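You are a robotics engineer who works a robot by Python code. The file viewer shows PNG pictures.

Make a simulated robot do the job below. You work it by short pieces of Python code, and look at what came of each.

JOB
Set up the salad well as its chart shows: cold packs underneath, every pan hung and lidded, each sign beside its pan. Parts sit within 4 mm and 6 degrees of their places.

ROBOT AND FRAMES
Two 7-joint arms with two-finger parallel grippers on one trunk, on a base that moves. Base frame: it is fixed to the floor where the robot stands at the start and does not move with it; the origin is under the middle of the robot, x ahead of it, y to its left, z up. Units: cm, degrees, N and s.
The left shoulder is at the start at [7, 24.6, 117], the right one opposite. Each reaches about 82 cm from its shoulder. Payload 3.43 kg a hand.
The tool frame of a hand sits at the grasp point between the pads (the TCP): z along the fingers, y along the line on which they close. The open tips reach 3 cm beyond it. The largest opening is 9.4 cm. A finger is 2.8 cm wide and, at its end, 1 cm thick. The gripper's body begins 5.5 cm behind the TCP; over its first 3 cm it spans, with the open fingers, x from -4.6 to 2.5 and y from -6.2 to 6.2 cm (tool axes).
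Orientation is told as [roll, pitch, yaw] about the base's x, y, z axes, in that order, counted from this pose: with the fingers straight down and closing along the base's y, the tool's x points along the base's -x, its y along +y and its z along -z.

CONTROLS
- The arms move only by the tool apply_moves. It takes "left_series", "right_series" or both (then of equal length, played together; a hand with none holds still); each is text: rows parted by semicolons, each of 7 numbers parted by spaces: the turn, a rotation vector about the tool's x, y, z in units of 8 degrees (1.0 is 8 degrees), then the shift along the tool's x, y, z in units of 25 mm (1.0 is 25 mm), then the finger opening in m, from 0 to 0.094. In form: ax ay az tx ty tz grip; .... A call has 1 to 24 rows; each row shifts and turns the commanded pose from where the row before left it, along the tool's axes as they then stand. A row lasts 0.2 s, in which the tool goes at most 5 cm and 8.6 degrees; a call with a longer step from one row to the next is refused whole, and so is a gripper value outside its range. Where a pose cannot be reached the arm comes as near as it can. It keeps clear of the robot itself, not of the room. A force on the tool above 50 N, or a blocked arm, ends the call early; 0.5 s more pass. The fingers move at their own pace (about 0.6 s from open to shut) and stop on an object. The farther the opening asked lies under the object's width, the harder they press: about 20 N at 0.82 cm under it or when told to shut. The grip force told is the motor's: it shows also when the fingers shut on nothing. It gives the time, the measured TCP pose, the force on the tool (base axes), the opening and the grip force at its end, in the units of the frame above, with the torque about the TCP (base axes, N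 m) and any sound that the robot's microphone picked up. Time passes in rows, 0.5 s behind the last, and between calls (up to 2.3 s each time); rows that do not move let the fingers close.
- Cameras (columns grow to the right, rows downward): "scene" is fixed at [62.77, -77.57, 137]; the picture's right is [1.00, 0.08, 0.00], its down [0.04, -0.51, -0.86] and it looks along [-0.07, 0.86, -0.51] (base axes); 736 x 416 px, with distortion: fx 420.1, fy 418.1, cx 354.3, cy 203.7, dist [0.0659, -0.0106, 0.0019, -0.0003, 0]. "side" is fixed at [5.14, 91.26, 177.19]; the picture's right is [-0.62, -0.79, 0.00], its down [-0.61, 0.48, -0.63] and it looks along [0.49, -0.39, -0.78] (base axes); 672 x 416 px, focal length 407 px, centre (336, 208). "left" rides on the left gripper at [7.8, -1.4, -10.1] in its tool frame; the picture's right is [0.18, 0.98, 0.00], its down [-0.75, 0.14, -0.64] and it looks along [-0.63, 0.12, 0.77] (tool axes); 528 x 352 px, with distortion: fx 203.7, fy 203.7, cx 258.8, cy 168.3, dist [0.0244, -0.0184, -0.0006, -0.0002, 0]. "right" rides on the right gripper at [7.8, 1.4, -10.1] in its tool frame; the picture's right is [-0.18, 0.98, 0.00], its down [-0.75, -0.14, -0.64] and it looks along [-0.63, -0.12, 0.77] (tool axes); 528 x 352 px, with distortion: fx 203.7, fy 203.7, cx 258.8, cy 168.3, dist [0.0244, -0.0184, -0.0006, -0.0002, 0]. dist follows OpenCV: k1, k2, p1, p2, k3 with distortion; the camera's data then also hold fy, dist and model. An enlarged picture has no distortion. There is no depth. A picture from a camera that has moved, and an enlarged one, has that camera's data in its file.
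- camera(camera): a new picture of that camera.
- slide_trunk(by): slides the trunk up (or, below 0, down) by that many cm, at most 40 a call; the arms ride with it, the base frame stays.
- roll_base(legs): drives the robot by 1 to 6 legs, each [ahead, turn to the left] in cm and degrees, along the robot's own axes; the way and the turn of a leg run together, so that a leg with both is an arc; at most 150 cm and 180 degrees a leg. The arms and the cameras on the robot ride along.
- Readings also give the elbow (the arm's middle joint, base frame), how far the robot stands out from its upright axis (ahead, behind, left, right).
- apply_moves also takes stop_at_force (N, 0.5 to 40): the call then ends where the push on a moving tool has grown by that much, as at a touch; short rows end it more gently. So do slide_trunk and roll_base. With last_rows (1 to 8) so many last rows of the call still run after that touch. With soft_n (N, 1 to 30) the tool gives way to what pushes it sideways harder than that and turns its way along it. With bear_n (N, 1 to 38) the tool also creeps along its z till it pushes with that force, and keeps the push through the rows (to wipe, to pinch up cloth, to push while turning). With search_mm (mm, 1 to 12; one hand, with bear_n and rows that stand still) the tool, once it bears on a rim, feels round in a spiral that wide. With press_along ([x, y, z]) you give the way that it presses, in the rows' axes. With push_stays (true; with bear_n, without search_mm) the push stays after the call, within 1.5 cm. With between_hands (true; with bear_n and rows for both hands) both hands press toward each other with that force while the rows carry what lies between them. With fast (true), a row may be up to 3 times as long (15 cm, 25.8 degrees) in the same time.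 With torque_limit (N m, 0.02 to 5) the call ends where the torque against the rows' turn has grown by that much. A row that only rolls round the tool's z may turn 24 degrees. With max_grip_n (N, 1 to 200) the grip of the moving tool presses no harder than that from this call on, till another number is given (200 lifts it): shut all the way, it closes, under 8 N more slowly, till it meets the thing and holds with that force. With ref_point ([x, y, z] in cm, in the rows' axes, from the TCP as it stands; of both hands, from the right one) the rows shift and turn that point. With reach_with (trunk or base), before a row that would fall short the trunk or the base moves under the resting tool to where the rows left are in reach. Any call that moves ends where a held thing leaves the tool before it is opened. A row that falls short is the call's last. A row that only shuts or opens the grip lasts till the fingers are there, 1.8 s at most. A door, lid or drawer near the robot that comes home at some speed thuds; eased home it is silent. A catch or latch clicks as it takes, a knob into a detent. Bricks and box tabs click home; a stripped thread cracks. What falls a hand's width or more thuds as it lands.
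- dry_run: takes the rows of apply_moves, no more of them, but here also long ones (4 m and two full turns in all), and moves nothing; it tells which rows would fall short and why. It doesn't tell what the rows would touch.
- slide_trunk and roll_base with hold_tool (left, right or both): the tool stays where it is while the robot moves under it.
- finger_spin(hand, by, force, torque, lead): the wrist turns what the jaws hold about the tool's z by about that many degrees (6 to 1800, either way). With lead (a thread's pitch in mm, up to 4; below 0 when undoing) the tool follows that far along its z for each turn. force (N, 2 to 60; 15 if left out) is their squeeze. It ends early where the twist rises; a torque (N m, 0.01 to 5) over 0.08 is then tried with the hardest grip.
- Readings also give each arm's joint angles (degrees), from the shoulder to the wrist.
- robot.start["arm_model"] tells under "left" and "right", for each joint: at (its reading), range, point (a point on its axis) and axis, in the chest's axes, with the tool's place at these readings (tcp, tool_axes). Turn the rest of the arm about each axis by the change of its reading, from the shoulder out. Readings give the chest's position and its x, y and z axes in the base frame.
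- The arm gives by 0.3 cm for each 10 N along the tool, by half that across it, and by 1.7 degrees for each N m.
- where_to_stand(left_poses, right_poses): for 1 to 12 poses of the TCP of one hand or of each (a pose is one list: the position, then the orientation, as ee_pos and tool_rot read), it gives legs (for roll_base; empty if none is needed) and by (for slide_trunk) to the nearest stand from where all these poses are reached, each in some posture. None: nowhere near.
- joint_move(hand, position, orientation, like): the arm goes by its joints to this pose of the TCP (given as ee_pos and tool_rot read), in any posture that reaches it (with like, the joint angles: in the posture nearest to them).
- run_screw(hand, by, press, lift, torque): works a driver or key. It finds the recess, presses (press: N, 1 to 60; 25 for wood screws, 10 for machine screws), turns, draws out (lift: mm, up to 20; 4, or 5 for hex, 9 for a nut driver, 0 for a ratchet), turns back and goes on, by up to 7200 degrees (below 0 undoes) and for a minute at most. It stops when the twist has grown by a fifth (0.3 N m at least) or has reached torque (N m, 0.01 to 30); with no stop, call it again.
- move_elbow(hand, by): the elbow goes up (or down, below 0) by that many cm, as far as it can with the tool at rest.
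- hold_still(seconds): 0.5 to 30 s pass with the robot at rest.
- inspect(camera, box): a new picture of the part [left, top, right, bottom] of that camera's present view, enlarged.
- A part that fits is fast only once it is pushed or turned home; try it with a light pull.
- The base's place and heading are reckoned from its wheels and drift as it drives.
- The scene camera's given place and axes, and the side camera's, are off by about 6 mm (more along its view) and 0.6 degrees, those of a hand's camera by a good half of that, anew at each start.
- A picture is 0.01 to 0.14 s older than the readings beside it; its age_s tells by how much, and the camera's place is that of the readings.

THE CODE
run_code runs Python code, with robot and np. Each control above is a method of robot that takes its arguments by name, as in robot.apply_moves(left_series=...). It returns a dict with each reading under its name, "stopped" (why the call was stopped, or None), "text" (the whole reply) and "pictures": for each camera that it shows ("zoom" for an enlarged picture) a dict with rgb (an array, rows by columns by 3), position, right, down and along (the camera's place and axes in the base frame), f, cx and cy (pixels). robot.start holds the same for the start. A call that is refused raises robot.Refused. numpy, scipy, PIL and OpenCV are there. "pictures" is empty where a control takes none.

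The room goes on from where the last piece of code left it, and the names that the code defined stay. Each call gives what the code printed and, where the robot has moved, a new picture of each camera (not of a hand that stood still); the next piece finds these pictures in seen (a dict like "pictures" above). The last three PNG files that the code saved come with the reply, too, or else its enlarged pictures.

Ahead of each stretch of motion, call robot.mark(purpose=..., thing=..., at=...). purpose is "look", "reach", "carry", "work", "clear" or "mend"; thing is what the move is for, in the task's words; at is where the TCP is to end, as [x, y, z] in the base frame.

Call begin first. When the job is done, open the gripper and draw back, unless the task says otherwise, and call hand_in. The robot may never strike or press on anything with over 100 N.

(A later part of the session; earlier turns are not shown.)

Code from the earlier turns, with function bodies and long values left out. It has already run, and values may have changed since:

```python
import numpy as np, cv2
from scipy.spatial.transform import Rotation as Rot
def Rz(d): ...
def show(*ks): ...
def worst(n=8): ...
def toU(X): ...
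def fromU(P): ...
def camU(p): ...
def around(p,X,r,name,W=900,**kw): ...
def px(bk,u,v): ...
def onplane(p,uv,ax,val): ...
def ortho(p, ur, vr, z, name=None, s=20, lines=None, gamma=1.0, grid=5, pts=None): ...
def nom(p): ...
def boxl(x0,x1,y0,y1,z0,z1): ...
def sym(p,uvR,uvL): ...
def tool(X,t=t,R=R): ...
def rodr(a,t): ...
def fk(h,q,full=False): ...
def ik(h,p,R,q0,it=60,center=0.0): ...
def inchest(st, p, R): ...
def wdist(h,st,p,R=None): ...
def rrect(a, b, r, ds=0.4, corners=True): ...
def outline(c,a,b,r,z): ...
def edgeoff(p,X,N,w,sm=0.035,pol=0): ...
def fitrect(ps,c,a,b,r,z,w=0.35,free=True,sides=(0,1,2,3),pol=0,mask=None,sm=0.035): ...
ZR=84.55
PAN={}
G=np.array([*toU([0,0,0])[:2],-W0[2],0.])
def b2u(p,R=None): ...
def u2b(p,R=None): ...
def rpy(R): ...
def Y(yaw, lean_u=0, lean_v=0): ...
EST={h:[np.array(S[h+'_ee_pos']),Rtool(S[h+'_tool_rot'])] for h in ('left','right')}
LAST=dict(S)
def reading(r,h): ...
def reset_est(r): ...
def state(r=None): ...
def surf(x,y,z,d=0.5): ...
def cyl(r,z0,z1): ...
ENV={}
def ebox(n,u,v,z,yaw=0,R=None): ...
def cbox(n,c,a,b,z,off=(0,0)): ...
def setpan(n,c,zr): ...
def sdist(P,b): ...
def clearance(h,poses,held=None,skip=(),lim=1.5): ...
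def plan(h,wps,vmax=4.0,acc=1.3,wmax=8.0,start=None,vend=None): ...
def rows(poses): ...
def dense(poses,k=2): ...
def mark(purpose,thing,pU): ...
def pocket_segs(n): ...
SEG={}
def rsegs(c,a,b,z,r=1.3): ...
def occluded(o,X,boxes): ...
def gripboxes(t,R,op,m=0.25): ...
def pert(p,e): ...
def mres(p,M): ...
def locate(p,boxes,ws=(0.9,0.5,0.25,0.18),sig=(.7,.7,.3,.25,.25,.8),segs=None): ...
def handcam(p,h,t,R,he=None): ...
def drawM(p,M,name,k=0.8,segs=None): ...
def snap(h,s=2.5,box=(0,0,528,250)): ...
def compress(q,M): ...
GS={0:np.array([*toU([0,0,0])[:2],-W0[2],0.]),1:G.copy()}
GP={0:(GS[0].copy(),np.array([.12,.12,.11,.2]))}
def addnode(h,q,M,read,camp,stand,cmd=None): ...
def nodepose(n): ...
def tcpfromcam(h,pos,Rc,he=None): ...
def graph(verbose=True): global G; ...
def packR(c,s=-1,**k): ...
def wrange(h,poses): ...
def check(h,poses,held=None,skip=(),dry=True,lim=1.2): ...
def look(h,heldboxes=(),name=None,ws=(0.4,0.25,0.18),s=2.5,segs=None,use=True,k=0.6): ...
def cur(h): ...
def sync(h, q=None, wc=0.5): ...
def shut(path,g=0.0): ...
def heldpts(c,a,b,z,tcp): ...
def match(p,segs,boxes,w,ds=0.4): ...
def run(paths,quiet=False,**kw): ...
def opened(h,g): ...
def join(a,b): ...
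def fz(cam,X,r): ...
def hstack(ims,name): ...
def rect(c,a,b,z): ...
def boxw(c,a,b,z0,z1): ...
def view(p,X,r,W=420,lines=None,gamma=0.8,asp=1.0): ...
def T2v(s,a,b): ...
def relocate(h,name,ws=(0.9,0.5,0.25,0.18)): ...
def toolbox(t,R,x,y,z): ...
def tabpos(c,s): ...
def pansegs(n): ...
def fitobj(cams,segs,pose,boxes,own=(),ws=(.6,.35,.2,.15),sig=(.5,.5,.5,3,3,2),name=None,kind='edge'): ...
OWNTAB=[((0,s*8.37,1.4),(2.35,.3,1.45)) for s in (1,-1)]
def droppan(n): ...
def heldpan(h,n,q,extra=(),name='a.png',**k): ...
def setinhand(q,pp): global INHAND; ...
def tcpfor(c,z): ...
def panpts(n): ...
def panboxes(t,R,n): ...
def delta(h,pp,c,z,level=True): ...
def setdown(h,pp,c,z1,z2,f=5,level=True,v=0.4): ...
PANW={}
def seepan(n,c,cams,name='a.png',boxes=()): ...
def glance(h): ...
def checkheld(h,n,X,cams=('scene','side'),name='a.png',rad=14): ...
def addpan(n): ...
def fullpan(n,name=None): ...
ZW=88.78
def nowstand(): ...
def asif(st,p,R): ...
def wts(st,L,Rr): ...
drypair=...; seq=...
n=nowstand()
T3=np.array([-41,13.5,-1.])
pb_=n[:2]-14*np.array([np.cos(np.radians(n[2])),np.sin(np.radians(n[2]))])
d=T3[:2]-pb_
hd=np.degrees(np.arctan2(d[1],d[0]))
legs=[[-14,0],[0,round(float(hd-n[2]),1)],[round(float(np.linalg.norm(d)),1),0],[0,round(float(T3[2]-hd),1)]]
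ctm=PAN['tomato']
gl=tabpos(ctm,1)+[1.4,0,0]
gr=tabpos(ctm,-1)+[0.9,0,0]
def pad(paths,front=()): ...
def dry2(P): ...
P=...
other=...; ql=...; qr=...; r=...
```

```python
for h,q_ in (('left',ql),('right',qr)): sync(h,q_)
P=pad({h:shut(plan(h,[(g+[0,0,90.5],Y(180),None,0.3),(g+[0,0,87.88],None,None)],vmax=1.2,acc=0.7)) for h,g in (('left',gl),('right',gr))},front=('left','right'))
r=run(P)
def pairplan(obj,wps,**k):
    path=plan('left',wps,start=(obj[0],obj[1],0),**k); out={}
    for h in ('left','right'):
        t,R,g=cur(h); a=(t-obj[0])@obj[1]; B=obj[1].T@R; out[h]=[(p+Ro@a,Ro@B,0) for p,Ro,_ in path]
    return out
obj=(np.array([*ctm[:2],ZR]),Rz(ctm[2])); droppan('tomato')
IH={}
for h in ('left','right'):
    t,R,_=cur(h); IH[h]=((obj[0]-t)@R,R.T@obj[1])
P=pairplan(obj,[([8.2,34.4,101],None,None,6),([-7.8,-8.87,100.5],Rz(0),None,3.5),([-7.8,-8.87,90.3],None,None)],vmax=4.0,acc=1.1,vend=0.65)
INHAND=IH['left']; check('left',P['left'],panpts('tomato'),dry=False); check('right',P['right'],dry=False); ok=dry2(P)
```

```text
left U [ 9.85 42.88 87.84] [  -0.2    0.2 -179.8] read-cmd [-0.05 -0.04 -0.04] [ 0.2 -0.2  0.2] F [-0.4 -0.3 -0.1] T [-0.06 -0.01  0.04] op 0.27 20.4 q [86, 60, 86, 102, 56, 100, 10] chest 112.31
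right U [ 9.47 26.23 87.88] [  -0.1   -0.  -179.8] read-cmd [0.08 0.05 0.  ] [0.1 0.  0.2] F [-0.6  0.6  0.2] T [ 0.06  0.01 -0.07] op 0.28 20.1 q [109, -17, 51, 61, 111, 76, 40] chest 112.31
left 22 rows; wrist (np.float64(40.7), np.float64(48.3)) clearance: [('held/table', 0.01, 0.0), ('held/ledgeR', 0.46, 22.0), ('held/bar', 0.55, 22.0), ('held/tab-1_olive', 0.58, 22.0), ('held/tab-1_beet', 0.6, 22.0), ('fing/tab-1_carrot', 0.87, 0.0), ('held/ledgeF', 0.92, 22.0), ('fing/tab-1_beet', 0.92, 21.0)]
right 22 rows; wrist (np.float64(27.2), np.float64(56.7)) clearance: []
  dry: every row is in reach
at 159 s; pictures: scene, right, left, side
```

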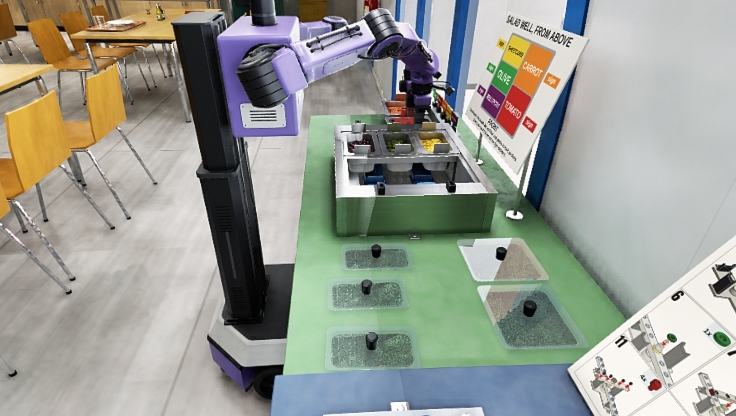

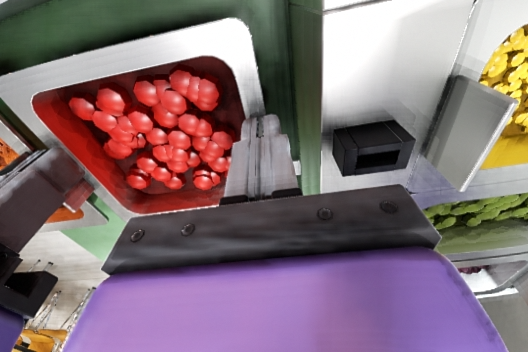

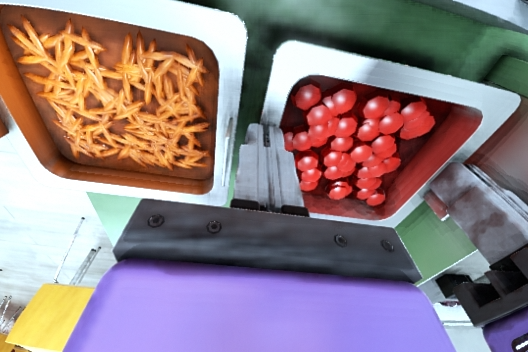

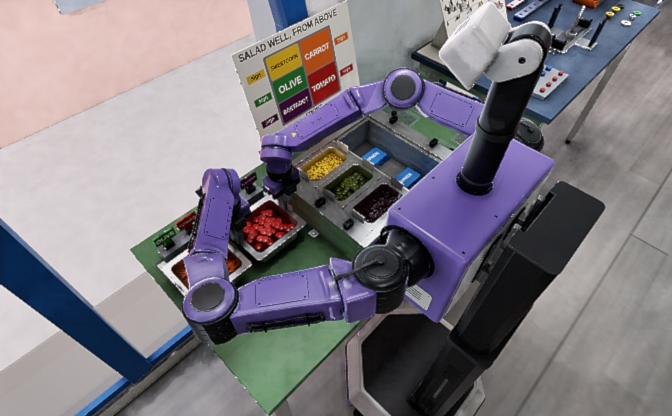

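```python
mark('carry','tomato pan',[-7.3,-17.3,92.1])
r=run(P)
def checkpair(n,X,name='a.png',cams=('scene','side'),ws=(.35,.2,.15)):
    T={h:b2u(*reading(LAST,h)) for h in IH}; o=[(T[h][0]+T[h][1]@IH[h][0],T[h][1]@IH[h][1]) for h in IH]; o=((o[0][0]+o[1][0])/2,o[0][1])
    hb=panboxes(*o,n); gb=sum([gripboxes(*T[h],.3,.4) for h in T],[])
    qs=[look(h,hb+gb,ws=(.3,.2,.15),use=False) for h in ('left','right')]; cs=[fz(c,X,15) for c in cams]; E=gb+list(ENV.values())
    for q_ in qs: fitobj([q_],pansegs(n),o,E,OWNTAB,ws=ws)
    return qs,cs,fitobj(qs+cs,pansegs(n),o,E,OWNTAB,ws=ws,name=None)
qs,cs,pp=checkpair('tomato',[-8,-9,90],cams=('scene',))
ct=np.array([*pp[0][:2],0]); Lr=[outline(ct,8.08,8.78,1.2,0),outline(ct,6.58,7.28,1.5,0)]
hstack([ortho(p,[-19,3],[-20,3],pp[0][2],s=20,lines=Lr,grid=1) for p in qs+cs],'a.png')
```

```text
left U [-6.35 -0.59 93.58] [   0.3   -0.3 -179.9] read-cmd [ 0.05 -0.1  -0.05] [-0.3  0.3  0.1] F [-1.3 -2.2 -1.9] T [-0.22  0.11  0.  ] op 0.28 19.8 q [86, -6, 93, 92, 50, 113, 60] chest 112.57
right U [ -6.74 -17.33  93.66] [   0.3    0.3 -179.7] read-cmd [ 0.16 -0.09  0.03] [-0.3 -0.3  0.3] F [ 1.   3.2 -5.7] T [-0.13 -0.21 -0.11] op 0.28 20.3 q [149, 96, 32, 140, 48, 116, 8] chest 112.57
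 locate: n 180 inl 0.88 shift [-0.1   0.06 -0.03  0.09 -0.32  0.12]
 TCP by camera [-6.39 -0.53 93.5 ] [   0.21    0.02 -179.77] | read [-6.35 -0.59 93.58] | camread [ 9.2  26.12 91.24] | cmd [-6.4  -0.5  93.63] [   0.      0.   -179.97]
 locate: n 91 inl 0.99 shift [ 0.04  0.02  0.02 -0.   -0.17 -0.02]
 TCP by camera [ -6.67 -17.31  93.65] [   0.3     0.47 -179.72] | read [ -6.74 -17.33  93.66] | camread [ 9.2  26.12 91.24] | cmd [ -6.9  -17.24  93.63] [   0.      0.   -179.97]
 fitobj n [140] inl [0.89] centre [-7.73 -9.11 89.72] rpy [-2.79 -1.45  0.82]
 fitobj n [143] inl [0.87] centre [-7.61 -8.88 89.86] rpy [ 1.42 -1.39  0.08]
 fitobj n [140, 142, 242] inl [0.66, 0.52, 0.9] centre [-7.62 -8.96 90.18] rpy [-0.34 -1.4   0.08]
at 164 s; pictures: scene, right, left, side, a.png
```

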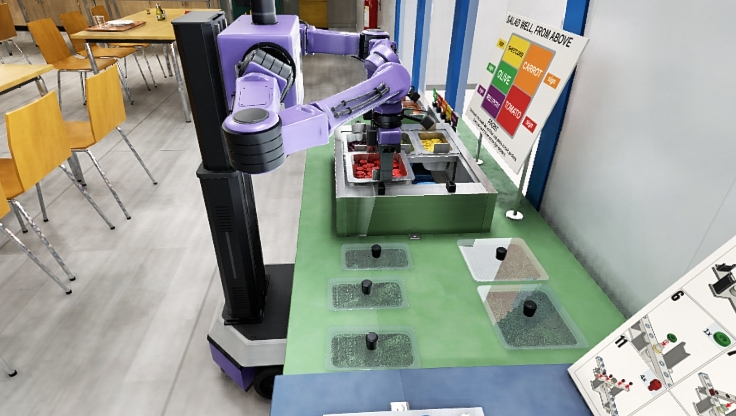

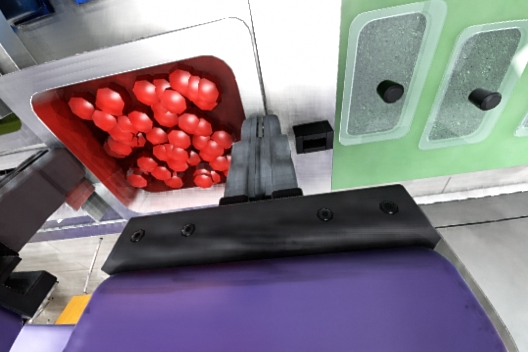

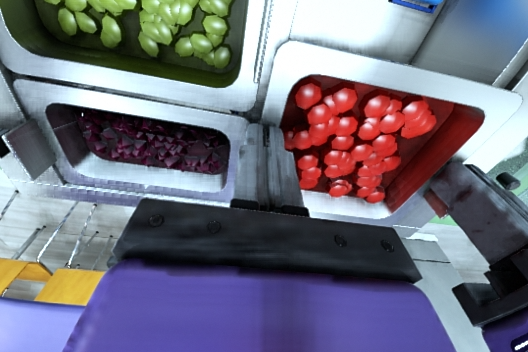

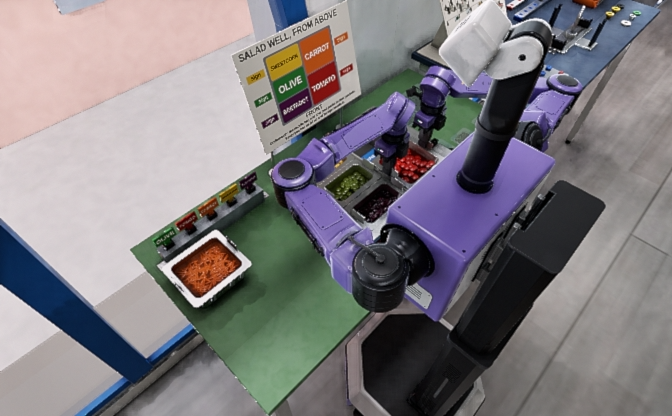

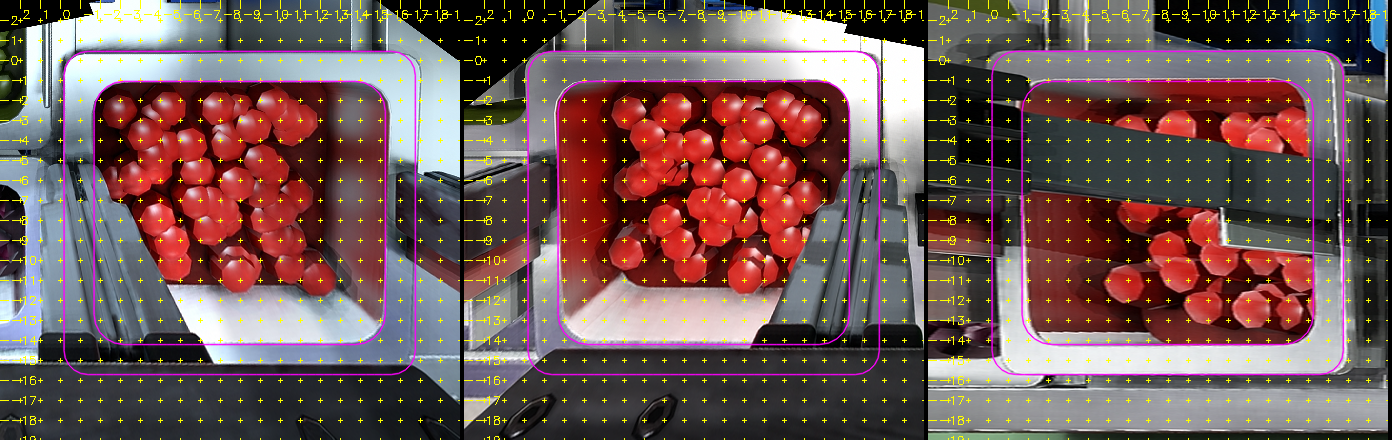

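```python
P=pairplan(pp,[([-8.02,-8.83,89.65],Rz(0),None,0.08),([-8.02,-8.83,88.4],None,None)],vmax=0.4,acc=0.3)
r=run(P,stop_at_force=5)
def setIH(qs,pp):
    for h,q_ in zip(('left','right'),qs): t,R=q_['tcpU']; IH[h]=((pp[0]-t)@R,R.T@pp[1])
setIH(qs,pp)
qs,cs,pp=checkpair('tomato',[-8,-9,89],cams=('scene',))
ct=np.array([-8.02,-8.83,0]); Lr=[outline(ct,8.08,8.78,1.2,0),outline(ct,6.58,7.28,1.5,0)]
hstack([ortho(p,[-19,3],[-20,3],ZW,s=20,lines=Lr,grid=2) for p in qs+cs],'a.png')
```

```text
left U [-6.74 -0.46 92.16] [  -0.2   -1.7 -179.7] read-cmd [-0.04 -0.07 -0.  ] [-0.1  0.3  0.4] F [ 0.7  0.8 -4.4] T [-0.   -0.02 -0.01] op 0.28 19.5 q [85, -6, 92, 92, 50, 113, 60] chest 112.56
right U [ -6.96 -17.24  92.2 ] [  -0.1   -1.1 -179.7] read-cmd [ 0.26 -0.11  0.  ] [-0.2 -0.3  0.4] F [-0.9  0.3 -1.5] T [ 0.03 -0.17  0.05] op 0.28 19.8 q [148, 96, 30, 140, 49, 114, 10] chest 112.56
  | stopped in row 7 (left hand): the force on the tool changed by as much as was asked; the commanded pose now lies on the row's line, as far along as the tool got
 locate: n 165 inl 0.91 shift [-0.08  0.06 -0.03 -0.03 -0.37  0.13]
 TCP by camera [-6.75 -0.43 92.08] [  -0.17   -1.33 -179.57] | read [-6.74 -0.46 92.16] | camread [ 9.2  26.12 91.24] | cmd [-6.7  -0.39 92.16] [ -0.34  -1.4  179.95]
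 locate: n 75 inl 0.81 shift [-0.02  0.03 -0.1   0.02 -0.04 -0.12]
 TCP by camera [ -6.97 -17.19  92.1 ] [  -0.12   -1.06 -179.82] | read [ -6.96 -17.24  92.2 ] | camread [ 9.2  26.12 91.24] | cmd [ -7.22 -17.13  92.2 ] [ -0.34  -1.4  179.95]
 fitobj n [138] inl [0.9] centre [-8.15 -9.   88.24] rpy [-2.32 -0.39  1.04]
 fitobj n [129] inl [0.92] centre [-8.06 -8.61 87.91] rpy [ 5.58 -0.98 -0.67]
 fitobj n [141, 139, 200] inl [0.78, 0.47, 0.92] centre [-8.05 -8.8  88.72] rpy [ 0.08 -0.05  0.22]
at 166 s; pictures: scene, right, left, side, a.png
```

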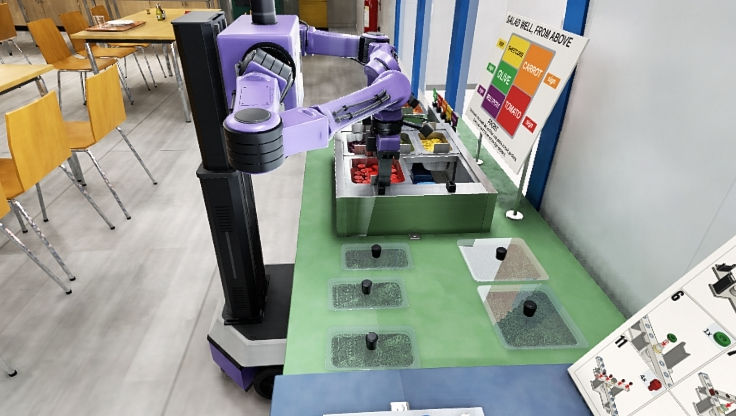

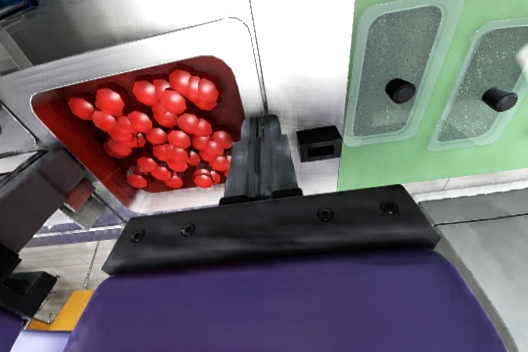

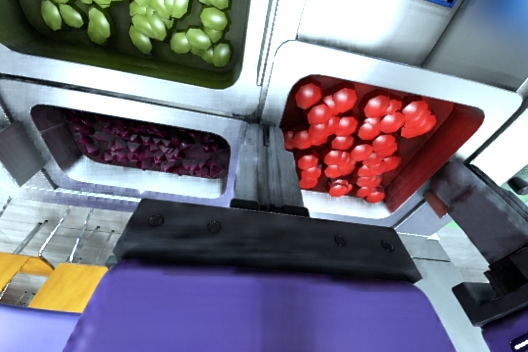

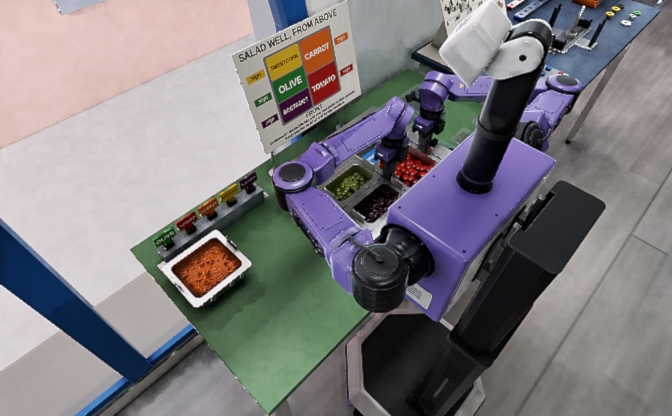

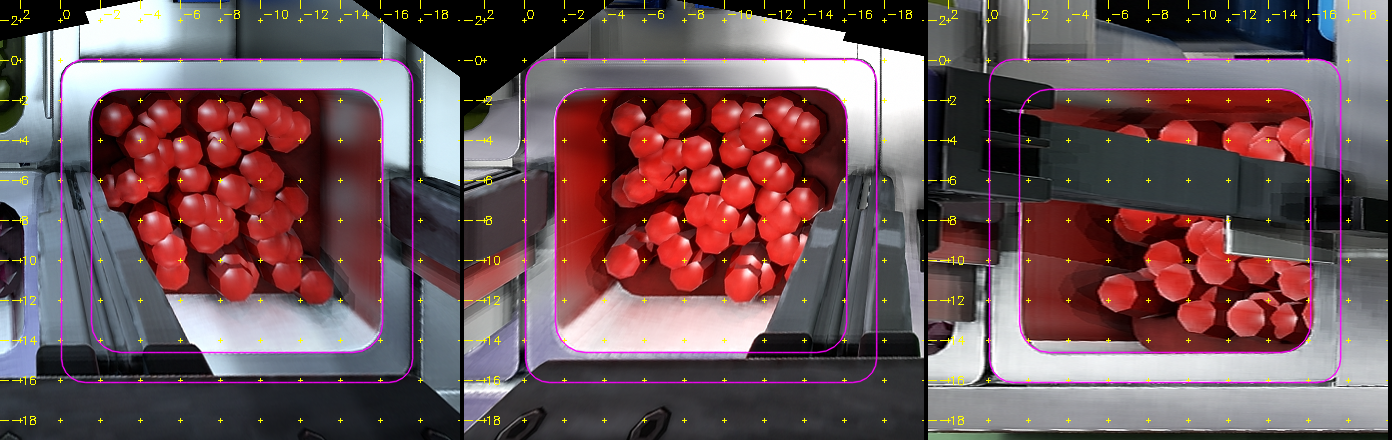

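```python
b=fz('side',[9,54,85],14); pc=fitobj([b],pansegs('carrot'),(np.array([9.05,53.8,ZR]),Rz(0.6)),[],OWNTAB,ws=(.4,.2,.15),sig=(.5,.5,.01,.02,.02,2))
PAN['carrot']=cc=np.array([*pc[0][:2],Rot.from_matrix(pc[1]).as_euler('xyz',degrees=True)[2]]); setpan('carrot',cc,ZR); SEG['pan_carrot']=('edge',rsegs(cc,8.07,8.77,ZR)+rsegs(cc,6.58,7.28,ZR,1.6))
mark('work','tomato pan',[-7.4,-17.25,92.1])
P=pairplan(pp,[([-8.29,-8.85,pp[0][2]-0.03],Rz(0),None)],vmax=0.12,acc=0.12); r=run(P)
PANW['tomato']=np.array([-8.24,-8.85,0]); addpan('tomato')
for h,q_ in zip(('left','right'),qs): sync(h)
gl=tabpos(cc,1)+Rz(cc[2])@[-1.4,0,0]
ol=opened('left',1.2); orr=opened('right',1.2); tl=ol[0][0]; tr=orr[0][0]
P=pad({'left':join(ol,plan('left',[([tl[0],tl[1],98],None,1.2,3.5),(gl+[0,0,98],Y(180+cc[2]),2,4),(gl+[0,0,91.3],None,2)],start=ol[-1],vmax=4.6,acc=1.4)),
       'right':join(orr,plan('right',[([tr[0],tr[1],98],None,1.2,3.5),([5,10,99],Y(180),1.6)],start=orr[-1],vmax=2.6))})
for h in P: check(h,P[h],dry=False)
if dry2(P):
    mark('reach','carrot pan',gl+[0,0,87.8]); r=run(P)
    ql=look('left',ws=(.4,.25,.18),use=False); qr=look('right',ws=(.4,.25,.18),use=False)
    pz,cams=fullpan('tomato','a.png')
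```

```text
fitobj n [283] inl [1.0] centre [ 8.97 53.75 84.55] rpy [ 0.   -0.01  0.43]
left U [-6.76 -0.6  92.31] [ -0.3  -1.6 179.7] read-cmd [ 0.15 -0.16  0.19] [ 0.   0.2 -0. ] F [-0.1  2.  -2. ] T [-0.25  0.02  0.03] op 0.28 20.2 q [85, -6, 92, 92, 50, 113, 60] chest 112.57
right U [ -7.13 -17.31  92.14] [ -0.2  -1.2 179.9] read-cmd [ 0.37 -0.12 -0.04] [-0.1 -0.2  0.2] F [ 4.9  0.6 -3.2] T [-0.05 -0.18 -0.11] op 0.28 19.6 q [148, 97, 30, 140, 47, 115, 9] chest 112.57
left 21 rows; wrist (np.float64(35.5), np.float64(47.6)) clearance: [('fing/tab1_tomato', -0.15, 0.0), ('fing/pan_tomato', 0.36, 1.0), ('fing/pan_beet', 0.37, 1.0), ('fing/tab-1_beet', 0.39, 2.0), ('fing/pan_olive', 0.5, 0.0), ('fing/panb_tomato', 0.61, 1.0), ('fing/bar', 0.74, 0.0), ('fing/panb_beet', 0.84, 1.0)]
right 21 rows; wrist (np.float64(27.0), np.float64(43.9)) clearance: [('fing/tab-1_tomato', -0.15, 0.0), ('fing/deckR', 0.17, 1.0), ('fing/pan_tomato', 0.35, 0.0), ('fing/panb_tomato', 0.61, 1.0), ('fing/sock_tomato', 0.69, 1.5), ('fing/ledgeR', 0.73, 0.0)]
  dry: every row is in reach
left U [ 7.49 61.98 91.4 ] [   0.1    0.1 -179.4] read-cmd [-0.02 -0.12  0.1 ] [-0.1 -0.1  0.2] F [-0.5 -0.1  0. ] T [-0.02 -0.01  0.  ] op 1.98 0.1 q [93, 79, 83, 93, 58, 104, -19] chest 112.66
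right U [ 5.03 10.05 98.96] [ -0.1   0.  179.9] read-cmd [ 0.03  0.05 -0.04] [ 0.1 -0.  -0.1] F [ 0.1 -0.   0.1] T [ 0.01 -0.01 -0.03] op 1.53 0.1 q [122, 23, 64, 103, 92, 87, 44] chest 112.66
 locate: n 181 inl 0.93 shift [-0.12  0.07  0.02  0.18  0.11  0.09]
 TCP by camera [ 7.36 62.07 91.43] [  -0.08   -0.01 -179.31] | read [ 7.49 61.98 91.4 ] | camread [ 9.2  26.12 91.24] | cmd [ 7.51 62.11 91.3 ] [   0.      0.   -179.57]
 locate: n 362 inl 0.77 shift [-0.21 -0.15  0.02  0.1  -0.07  0.01]
 TCP by camera [ 4.84  9.92 98.98] [ -0.2    0.07 179.91] | read [ 5.03 10.05 98.96] | camread [ 9.2  26.12 91.24] | cmd [ 5. 10. 99.] [  0.   0. 180.]
 fitobj n [124, 81] inl [1.0, 0.99] centre [-8.26 -8.95 88.73] rpy [-0.07 -0.3  -0.14]
at 172 s; pictures: scene, right, left, side, a.png
```

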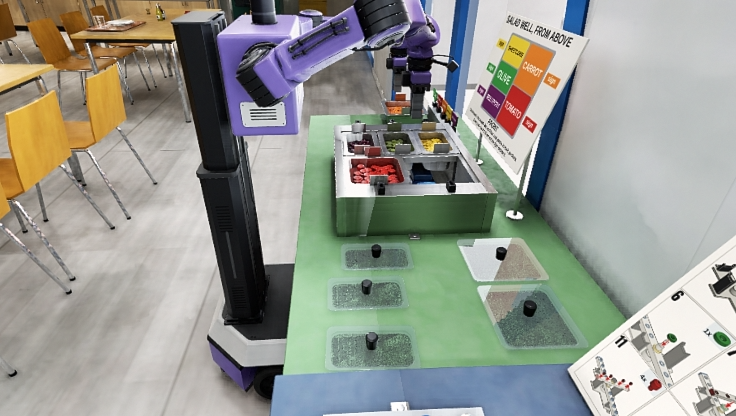

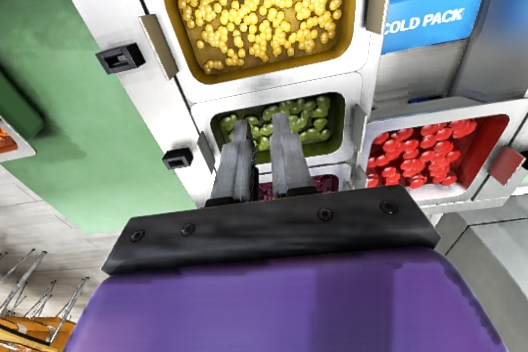

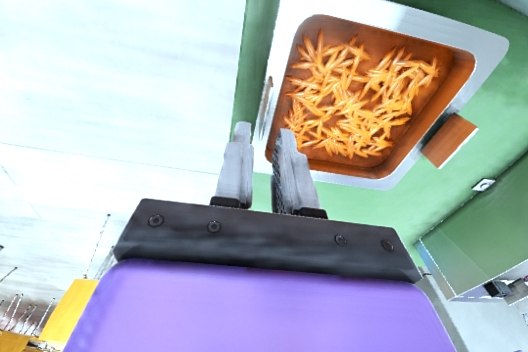

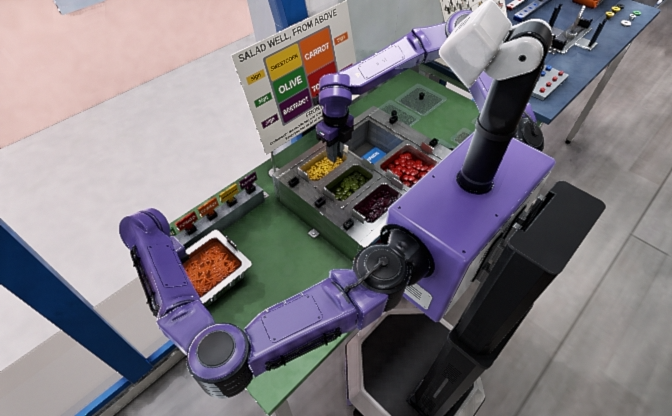

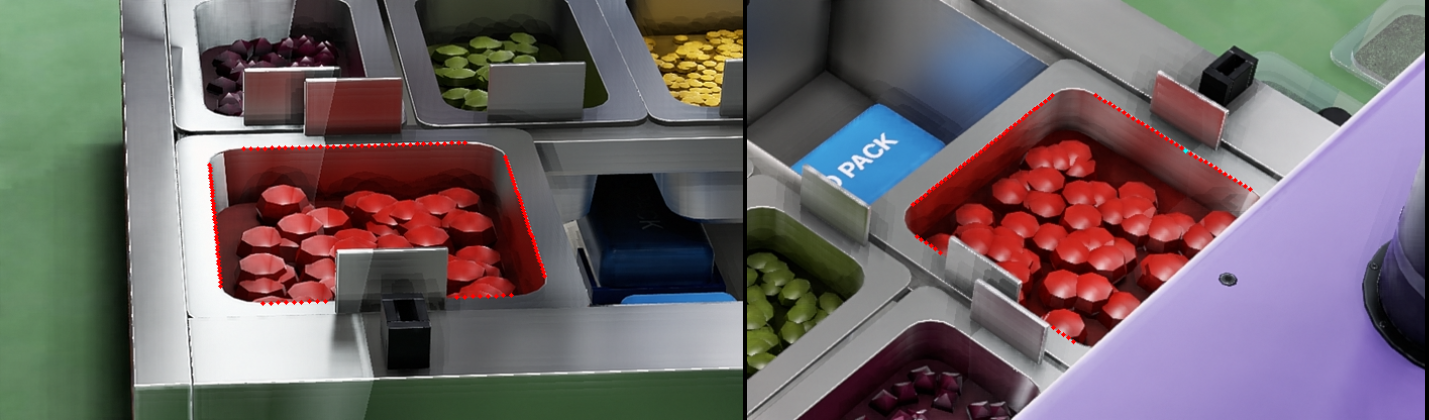

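```python
PANW['tomato']=np.array([-8.25,-8.95,-0.1]); addpan('tomato')
sync('left',ql); sync('right',qr)
r=run({'left':shut(plan('left',[(gl+[0,0,90.5],Y(180+cc[2]),None,0.3),(gl+[0,0,87.88],None,None)],vmax=1.2,acc=0.7))})
assert 0.15<r['left_opening']<0.45
t,R,_=cur('left'); obj=(np.array([*cc[:2],ZR]),Rz(cc[2])); INHAND=((obj[0]-t)@R,R.T@obj[1]); droppan('carrot')
c2=np.array([8.6,34.8,0]); tg,Rg=tcpfor(c2,ZR+0.03); gr=tabpos(c2,-1)+[0.9,0,0]
P=pad({'left':plan('left',[(tg,Rg,0)],vmax=1.8,acc=0.5),'right':plan('right',[(gr+[0,0,98],Y(180),1.6,3.5),(gr+[0,0,92],None,1.6)],vmax=2)},front=('right',))
check('left',P['left'],panpts('carrot'),dry=False); check('right',P['right'],dry=False)
if dry2(P):
    mark('carry','carrot pan',tg); r=run(P)
    qr=look('right',other('right')+panboxes(np.array([*c2[:2],ZR]),Rz(0),'carrot'),ws=(.4,.25,.18),use=False)
    b=fz('side',[9,35,85],14); E=other('right')+other('left')+list(ENV.values())
    pc=fitobj([qr,b],pansegs('carrot'),(np.array([*c2[:2],ZR]),Rz(0)),E,OWNTAB,ws=(.5,.3,.15),sig=(.5,.5,.05,.2,.2,2),name='a.png')
```

```text
left U [ 7.35 62.18 87.88] [   0.1    0.1 -179.5] read-cmd [-0.15  0.08  0.  ] [-0.1 -0.1  0.1] F [ 0.  -1.5  0.8] T [-0.03  0.05 -0.01] op 0.29 20.2 q [90, 79, 81, 92, 60, 97, -17] chest 112.66
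left 15 rows; wrist (np.float64(41.7), np.float64(47.9)) clearance: [('held/table', 0.01, 0.0)]
right 15 rows; wrist (np.float64(43.7), np.float64(56.7)) clearance: []
  dry: every row is in reach
left U [ 7.2  43.46 87.82] [  -0.1    0.2 -180. ] read-cmd [ 0.    0.29 -0.09] [ 0.1 -0.2  0. ] F [0.9 3.6 2.6] T [-0.01  0.03  0.01] op 0.29 19.4 q [89, 65, 82, 108, 57, 98, 13] chest 112.38
right U [ 9.58 26.46 92.07] [   0.    -0.1 -179.6] read-cmd [0.08 0.03 0.07] [-0.   0.1  0.4] F [0.  0.3 0. ] T [ 0.02 -0.   -0.03] op 1.53 0.1 q [106, -11, 65, 61, 92, 89, 39] chest 112.38
 locate: n 140 inl 0.76 shift [ 0.08 -0.03 -0.02 -0.06  0.05 -0.17]
 TCP by camera [ 9.66 26.44 92.06] [   0.06   -0.15 -179.77] | read [ 9.58 26.46 92.07] | camread [ 9.2  26.12 91.24] | cmd [ 9.5  26.43 92.  ] [  0.   0. 180.]
 fitobj n [168, 163] inl [0.92, 0.98] centre [ 8.74 35.03 84.49] rpy [-0.13 -0.05 -0.04]
at 178 s; pictures: scene, right, left, side, a.png
```

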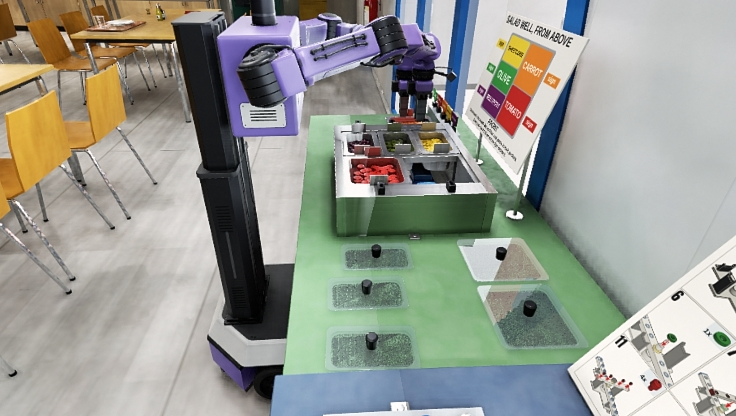

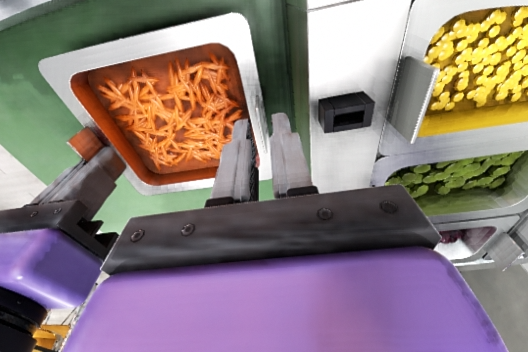

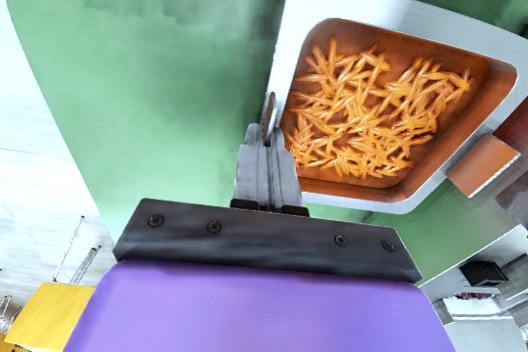

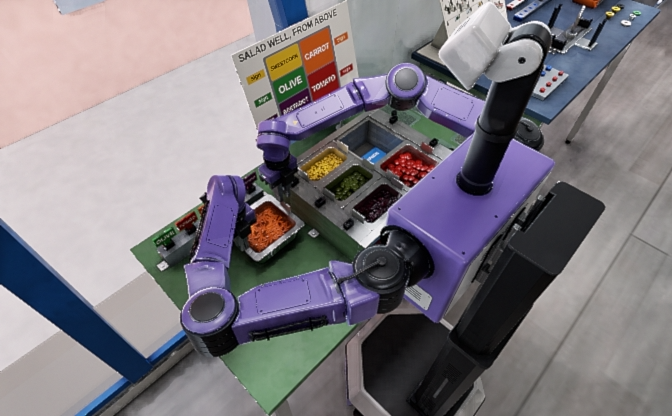

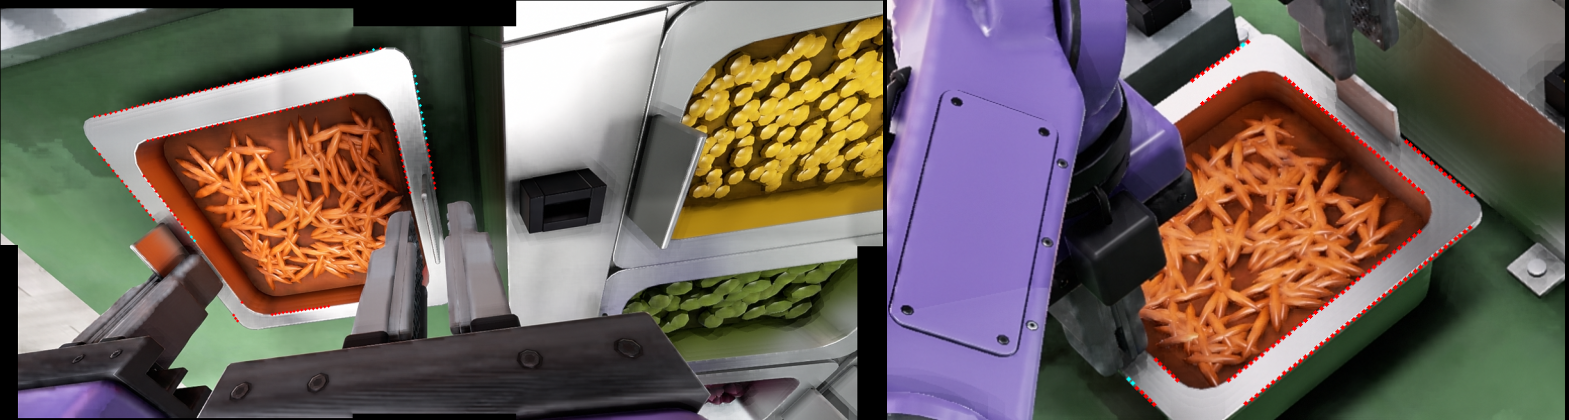

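```python
sync('right',qr); c2=np.array([8.74,35.03,0]); gr=tabpos(c2,-1)+[0.95,-0.05,0]
mark('reach','carrot pan',gr+[0,0,87.88])
r=run({'right':shut(plan('right',[(gr+[0,0,90.7],Y(180),None,0.3),(gr+[0,0,87.88],None,None)],vmax=1.2,acc=0.7))})
assert 0.15<r['right_opening']<0.45 and not r['stopped']
EST['left'][0]=u2b([7.22,43.33,87.82])
obj=(np.array([8.74,34.98,ZR]),Rz(0))
for h in ('left','right'):
    t,R,_=cur(h); IH[h]=((obj[0]-t)@R,R.T@obj[1])
P=pairplan(obj,[([8.2,34.8,101],None,None,6),([7.8,-8.95,100.5],Rz(0),None,3.5),([7.8,-8.95,90.3],None,None)],vmax=4.0,acc=1.1,vend=0.65)
INHAND=IH['left']; check('left',P['left'],panpts('carrot'),dry=False); check('right',P['right'],dry=False)
cl=clearance('left',dense(P['left']),panpts('carrot'),skip=('table',),lim=1)
if dry2(P) and all(d>0.25 for _,(d,i) in cl):
    mark('carry','carrot pan',[9,-17.3,92.1]); r=run(P)
    qs,cs,pp=checkpair('carrot',[8,-9,90],cams=('scene',))
    ct=np.array([*pp[0][:2],0]); Lr=[outline(ct,8.08,8.78,1.2,0),outline(ct,6.58,7.28,1.5,0)]
    hstack([ortho(p,[-3,19],[-20,3],pp[0][2],s=20,lines=Lr,grid=2) for p in qs+cs],'a.png')
```

```text
right U [ 9.8  26.74 87.86] [   0.    -0.1 -180. ] read-cmd [ 0.11  0.13 -0.02] [-0.   0.1  0. ] F [-0.3 -0.4  0.8] T [0.   0.03 0.03] op 0.28 19.6 q [101, -12, 63, 59, 90, 85, 41] chest 112.38
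left 22 rows; wrist (np.float64(41.1), np.float64(56.5)) clearance: [('held/table', 0.01, 0.0), ('held/ledgeR', 0.38, 22.0), ('held/tab-1_sweet', 0.48, 22.0), ('held/bar', 0.63, 22.0), ('held/tab-1_olive', 0.66, 22.0), ('held/ledgeB', 0.92, 22.0), ('fing/tab-1_sweet', 1.04, 22.0), ('held/deckR', 1.09, 22.0)]
right 22 rows; wrist (np.float64(42.5), np.float64(57.1)) clearance: [('fing/sock_carrot', 1.18, 22.0)]
  dry: every row is in reach
left U [ 6.2  -0.67 93.35] [   0.1   -0.4 -179.9] read-cmd [-0.08 -0.07 -0.22] [-0.1  0.4  0.1] F [ 0.4  2.9 -2.5] T [-0.08  0.2   0.11] op 0.29 19.9 q [89, -10, 90, 65, 54, 110, 39] chest 112.79
right U [  8.56 -17.46  93.26] [   0.1    0.2 -179.8] read-cmd [-0.19 -0.14 -0.37] [-0.1 -0.2  0.2] F [-1.4 -3.6 -4.7] T [-0.02 -0.16  0.17] op 0.31 20.0 q [128, 60, 44, 107, 78, 88, 12] chest 112.79
 locate: n 168 inl 0.76 shift [-0.18 -0.07 -0.13  0.21 -0.03  0.18]
 TCP by camera [ 6.04 -0.73 93.21] [  -0.11   -0.37 -179.71] | read [ 6.2  -0.67 93.35] | camread [ 9.2  26.12 91.24] | cmd [ 6.28 -0.6  93.57] [  0.   0. 180.]
 locate: n 99 inl 0.82 shift [ 0.09 -0.01  0.05  0.08  0.01  0.16]
 TCP by camera [  8.64 -17.47  93.31] [   0.02    0.19 -179.64] | read [  8.56 -17.46  93.26] | camread [ 9.2  26.12 91.24] | cmd [  8.75 -17.32  93.63] [  0.   0. 180.]
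 fitobj n [170] inl [0.77] centre [ 7.68 -9.11 89.86] rpy [ 0.39 -0.28 -0.16]
 fitobj n [139] inl [0.9] centre [ 7.68 -8.97 89.27] rpy [ 3.89 -0.11 -0.02]
 fitobj n [167, 137, 215] inl [0.56, 0.69, 0.73] centre [ 7.69 -9.06 89.86] rpy [-0.05 -0.58  0.13]
at 185 s; pictures: scene, right, left, side, a.png
```

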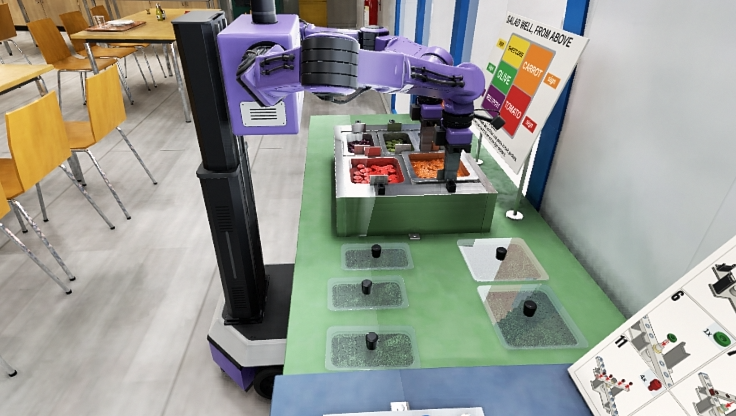

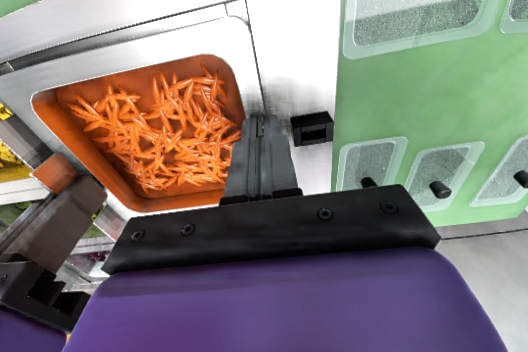

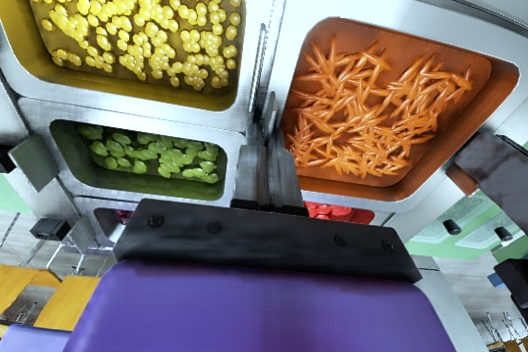

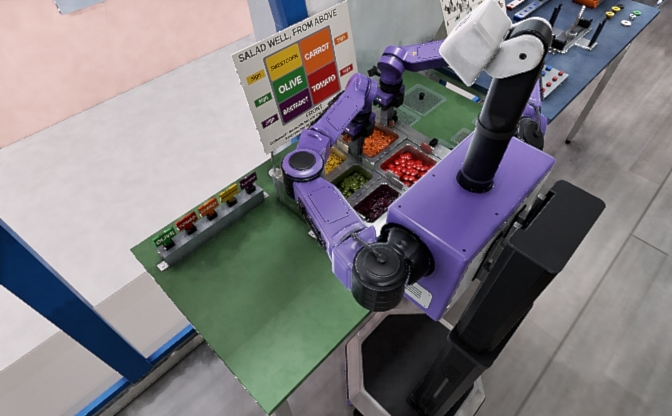

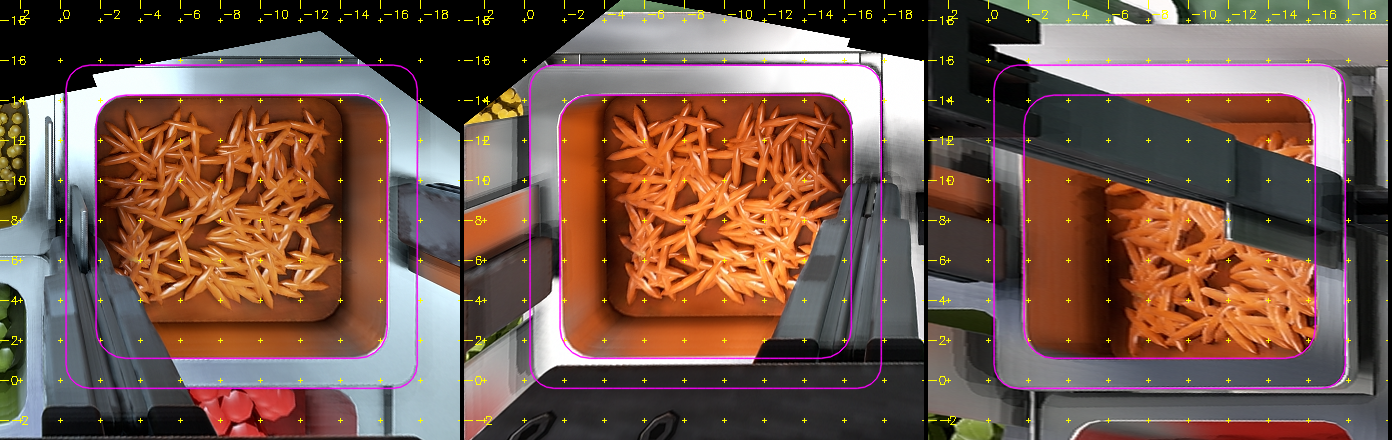

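```python
P=pairplan(pp,[([8.08,-8.9,89.6],Rz(-0.03),None,0.08),([8.08,-8.9,88.4],None,None)],vmax=0.35,acc=0.25)
r=run(P,stop_at_force=5); setIH(qs,pp)
qs,cs,pp=checkpair('carrot',[8,-9,89],cams=('scene','side'))
ct=np.array([8.08,-8.9,0]); Lr=[outline(ct,8.08,8.78,1.2,0),outline(ct,6.58,7.28,1.5,0)]
hstack([ortho(p,[-3,19],[-20,3],ZW,s=20,lines=Lr,grid=2) for p in qs+cs[:1]],'a.png')
```

```text
left U [ 6.54 -0.46 92.13] [  0.   -0.9 179.9] read-cmd [-0.19 -0.01 -0.  ] [-0.1  0.3  0.1] F [-0.4  2.   0.4] T [-0.02  0.02 -0.03] op 0.29 20.1 q [88, -11, 90, 63, 54, 109, 38] chest 112.71
right U [  9.05 -17.25  92.29] [  0.1  -0.2 179.9] read-cmd [-0.1  -0.08 -0.  ] [-0.2 -0.4  0.1] F [ 1.6 -1.1  0.4] T [-0.02  0.03  0.06] op 0.31 19.9 q [125, 59, 45, 105, 79, 86, 12] chest 112.71
  | stopped in row 7 (left hand): the force on the tool changed by as much as was asked; the commanded pose now lies on the row's line, as far along as the tool got
 locate: n 186 inl 0.73 shift [-0.06 -0.1  -0.02  0.09 -0.21  0.19]
 TCP by camera [ 6.53 -0.57 92.08] [  -0.09   -0.69 -179.9 ] | read [ 6.54 -0.46 92.13] | camread [ 9.2  26.12 91.24] | cmd [ 6.73 -0.44 92.13] [ -0.05  -0.58 179.84]
 locate: n 108 inl 0.84 shift [-0.03 -0.02 -0.16 -0.02  0.03  0.19]
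 TCP by camera [  9.02 -17.29  92.14] [   0.12   -0.23 -179.91] | read [  9.05 -17.25  92.29] | camread [ 9.2  26.12 91.24] | cmd [  9.15 -17.17  92.29] [ -0.05  -0.58 179.84]
 fitobj n [174] inl [0.86] centre [ 8.14 -8.88 88.77] rpy [ 0.13 -0.15 -0.36]
 fitobj n [133] inl [0.73] centre [ 8.3  -8.96 88.96] rpy [-2.91 -3.56  0.28]
 fitobj n [174, 139, 184, 126] inl [0.72, 0.52, 0.93, 0.87] centre [ 8.11 -8.92 88.71] rpy [-0.18  0.04 -0.02]
at 187 s; pictures: scene, right, left, side, a.png
```

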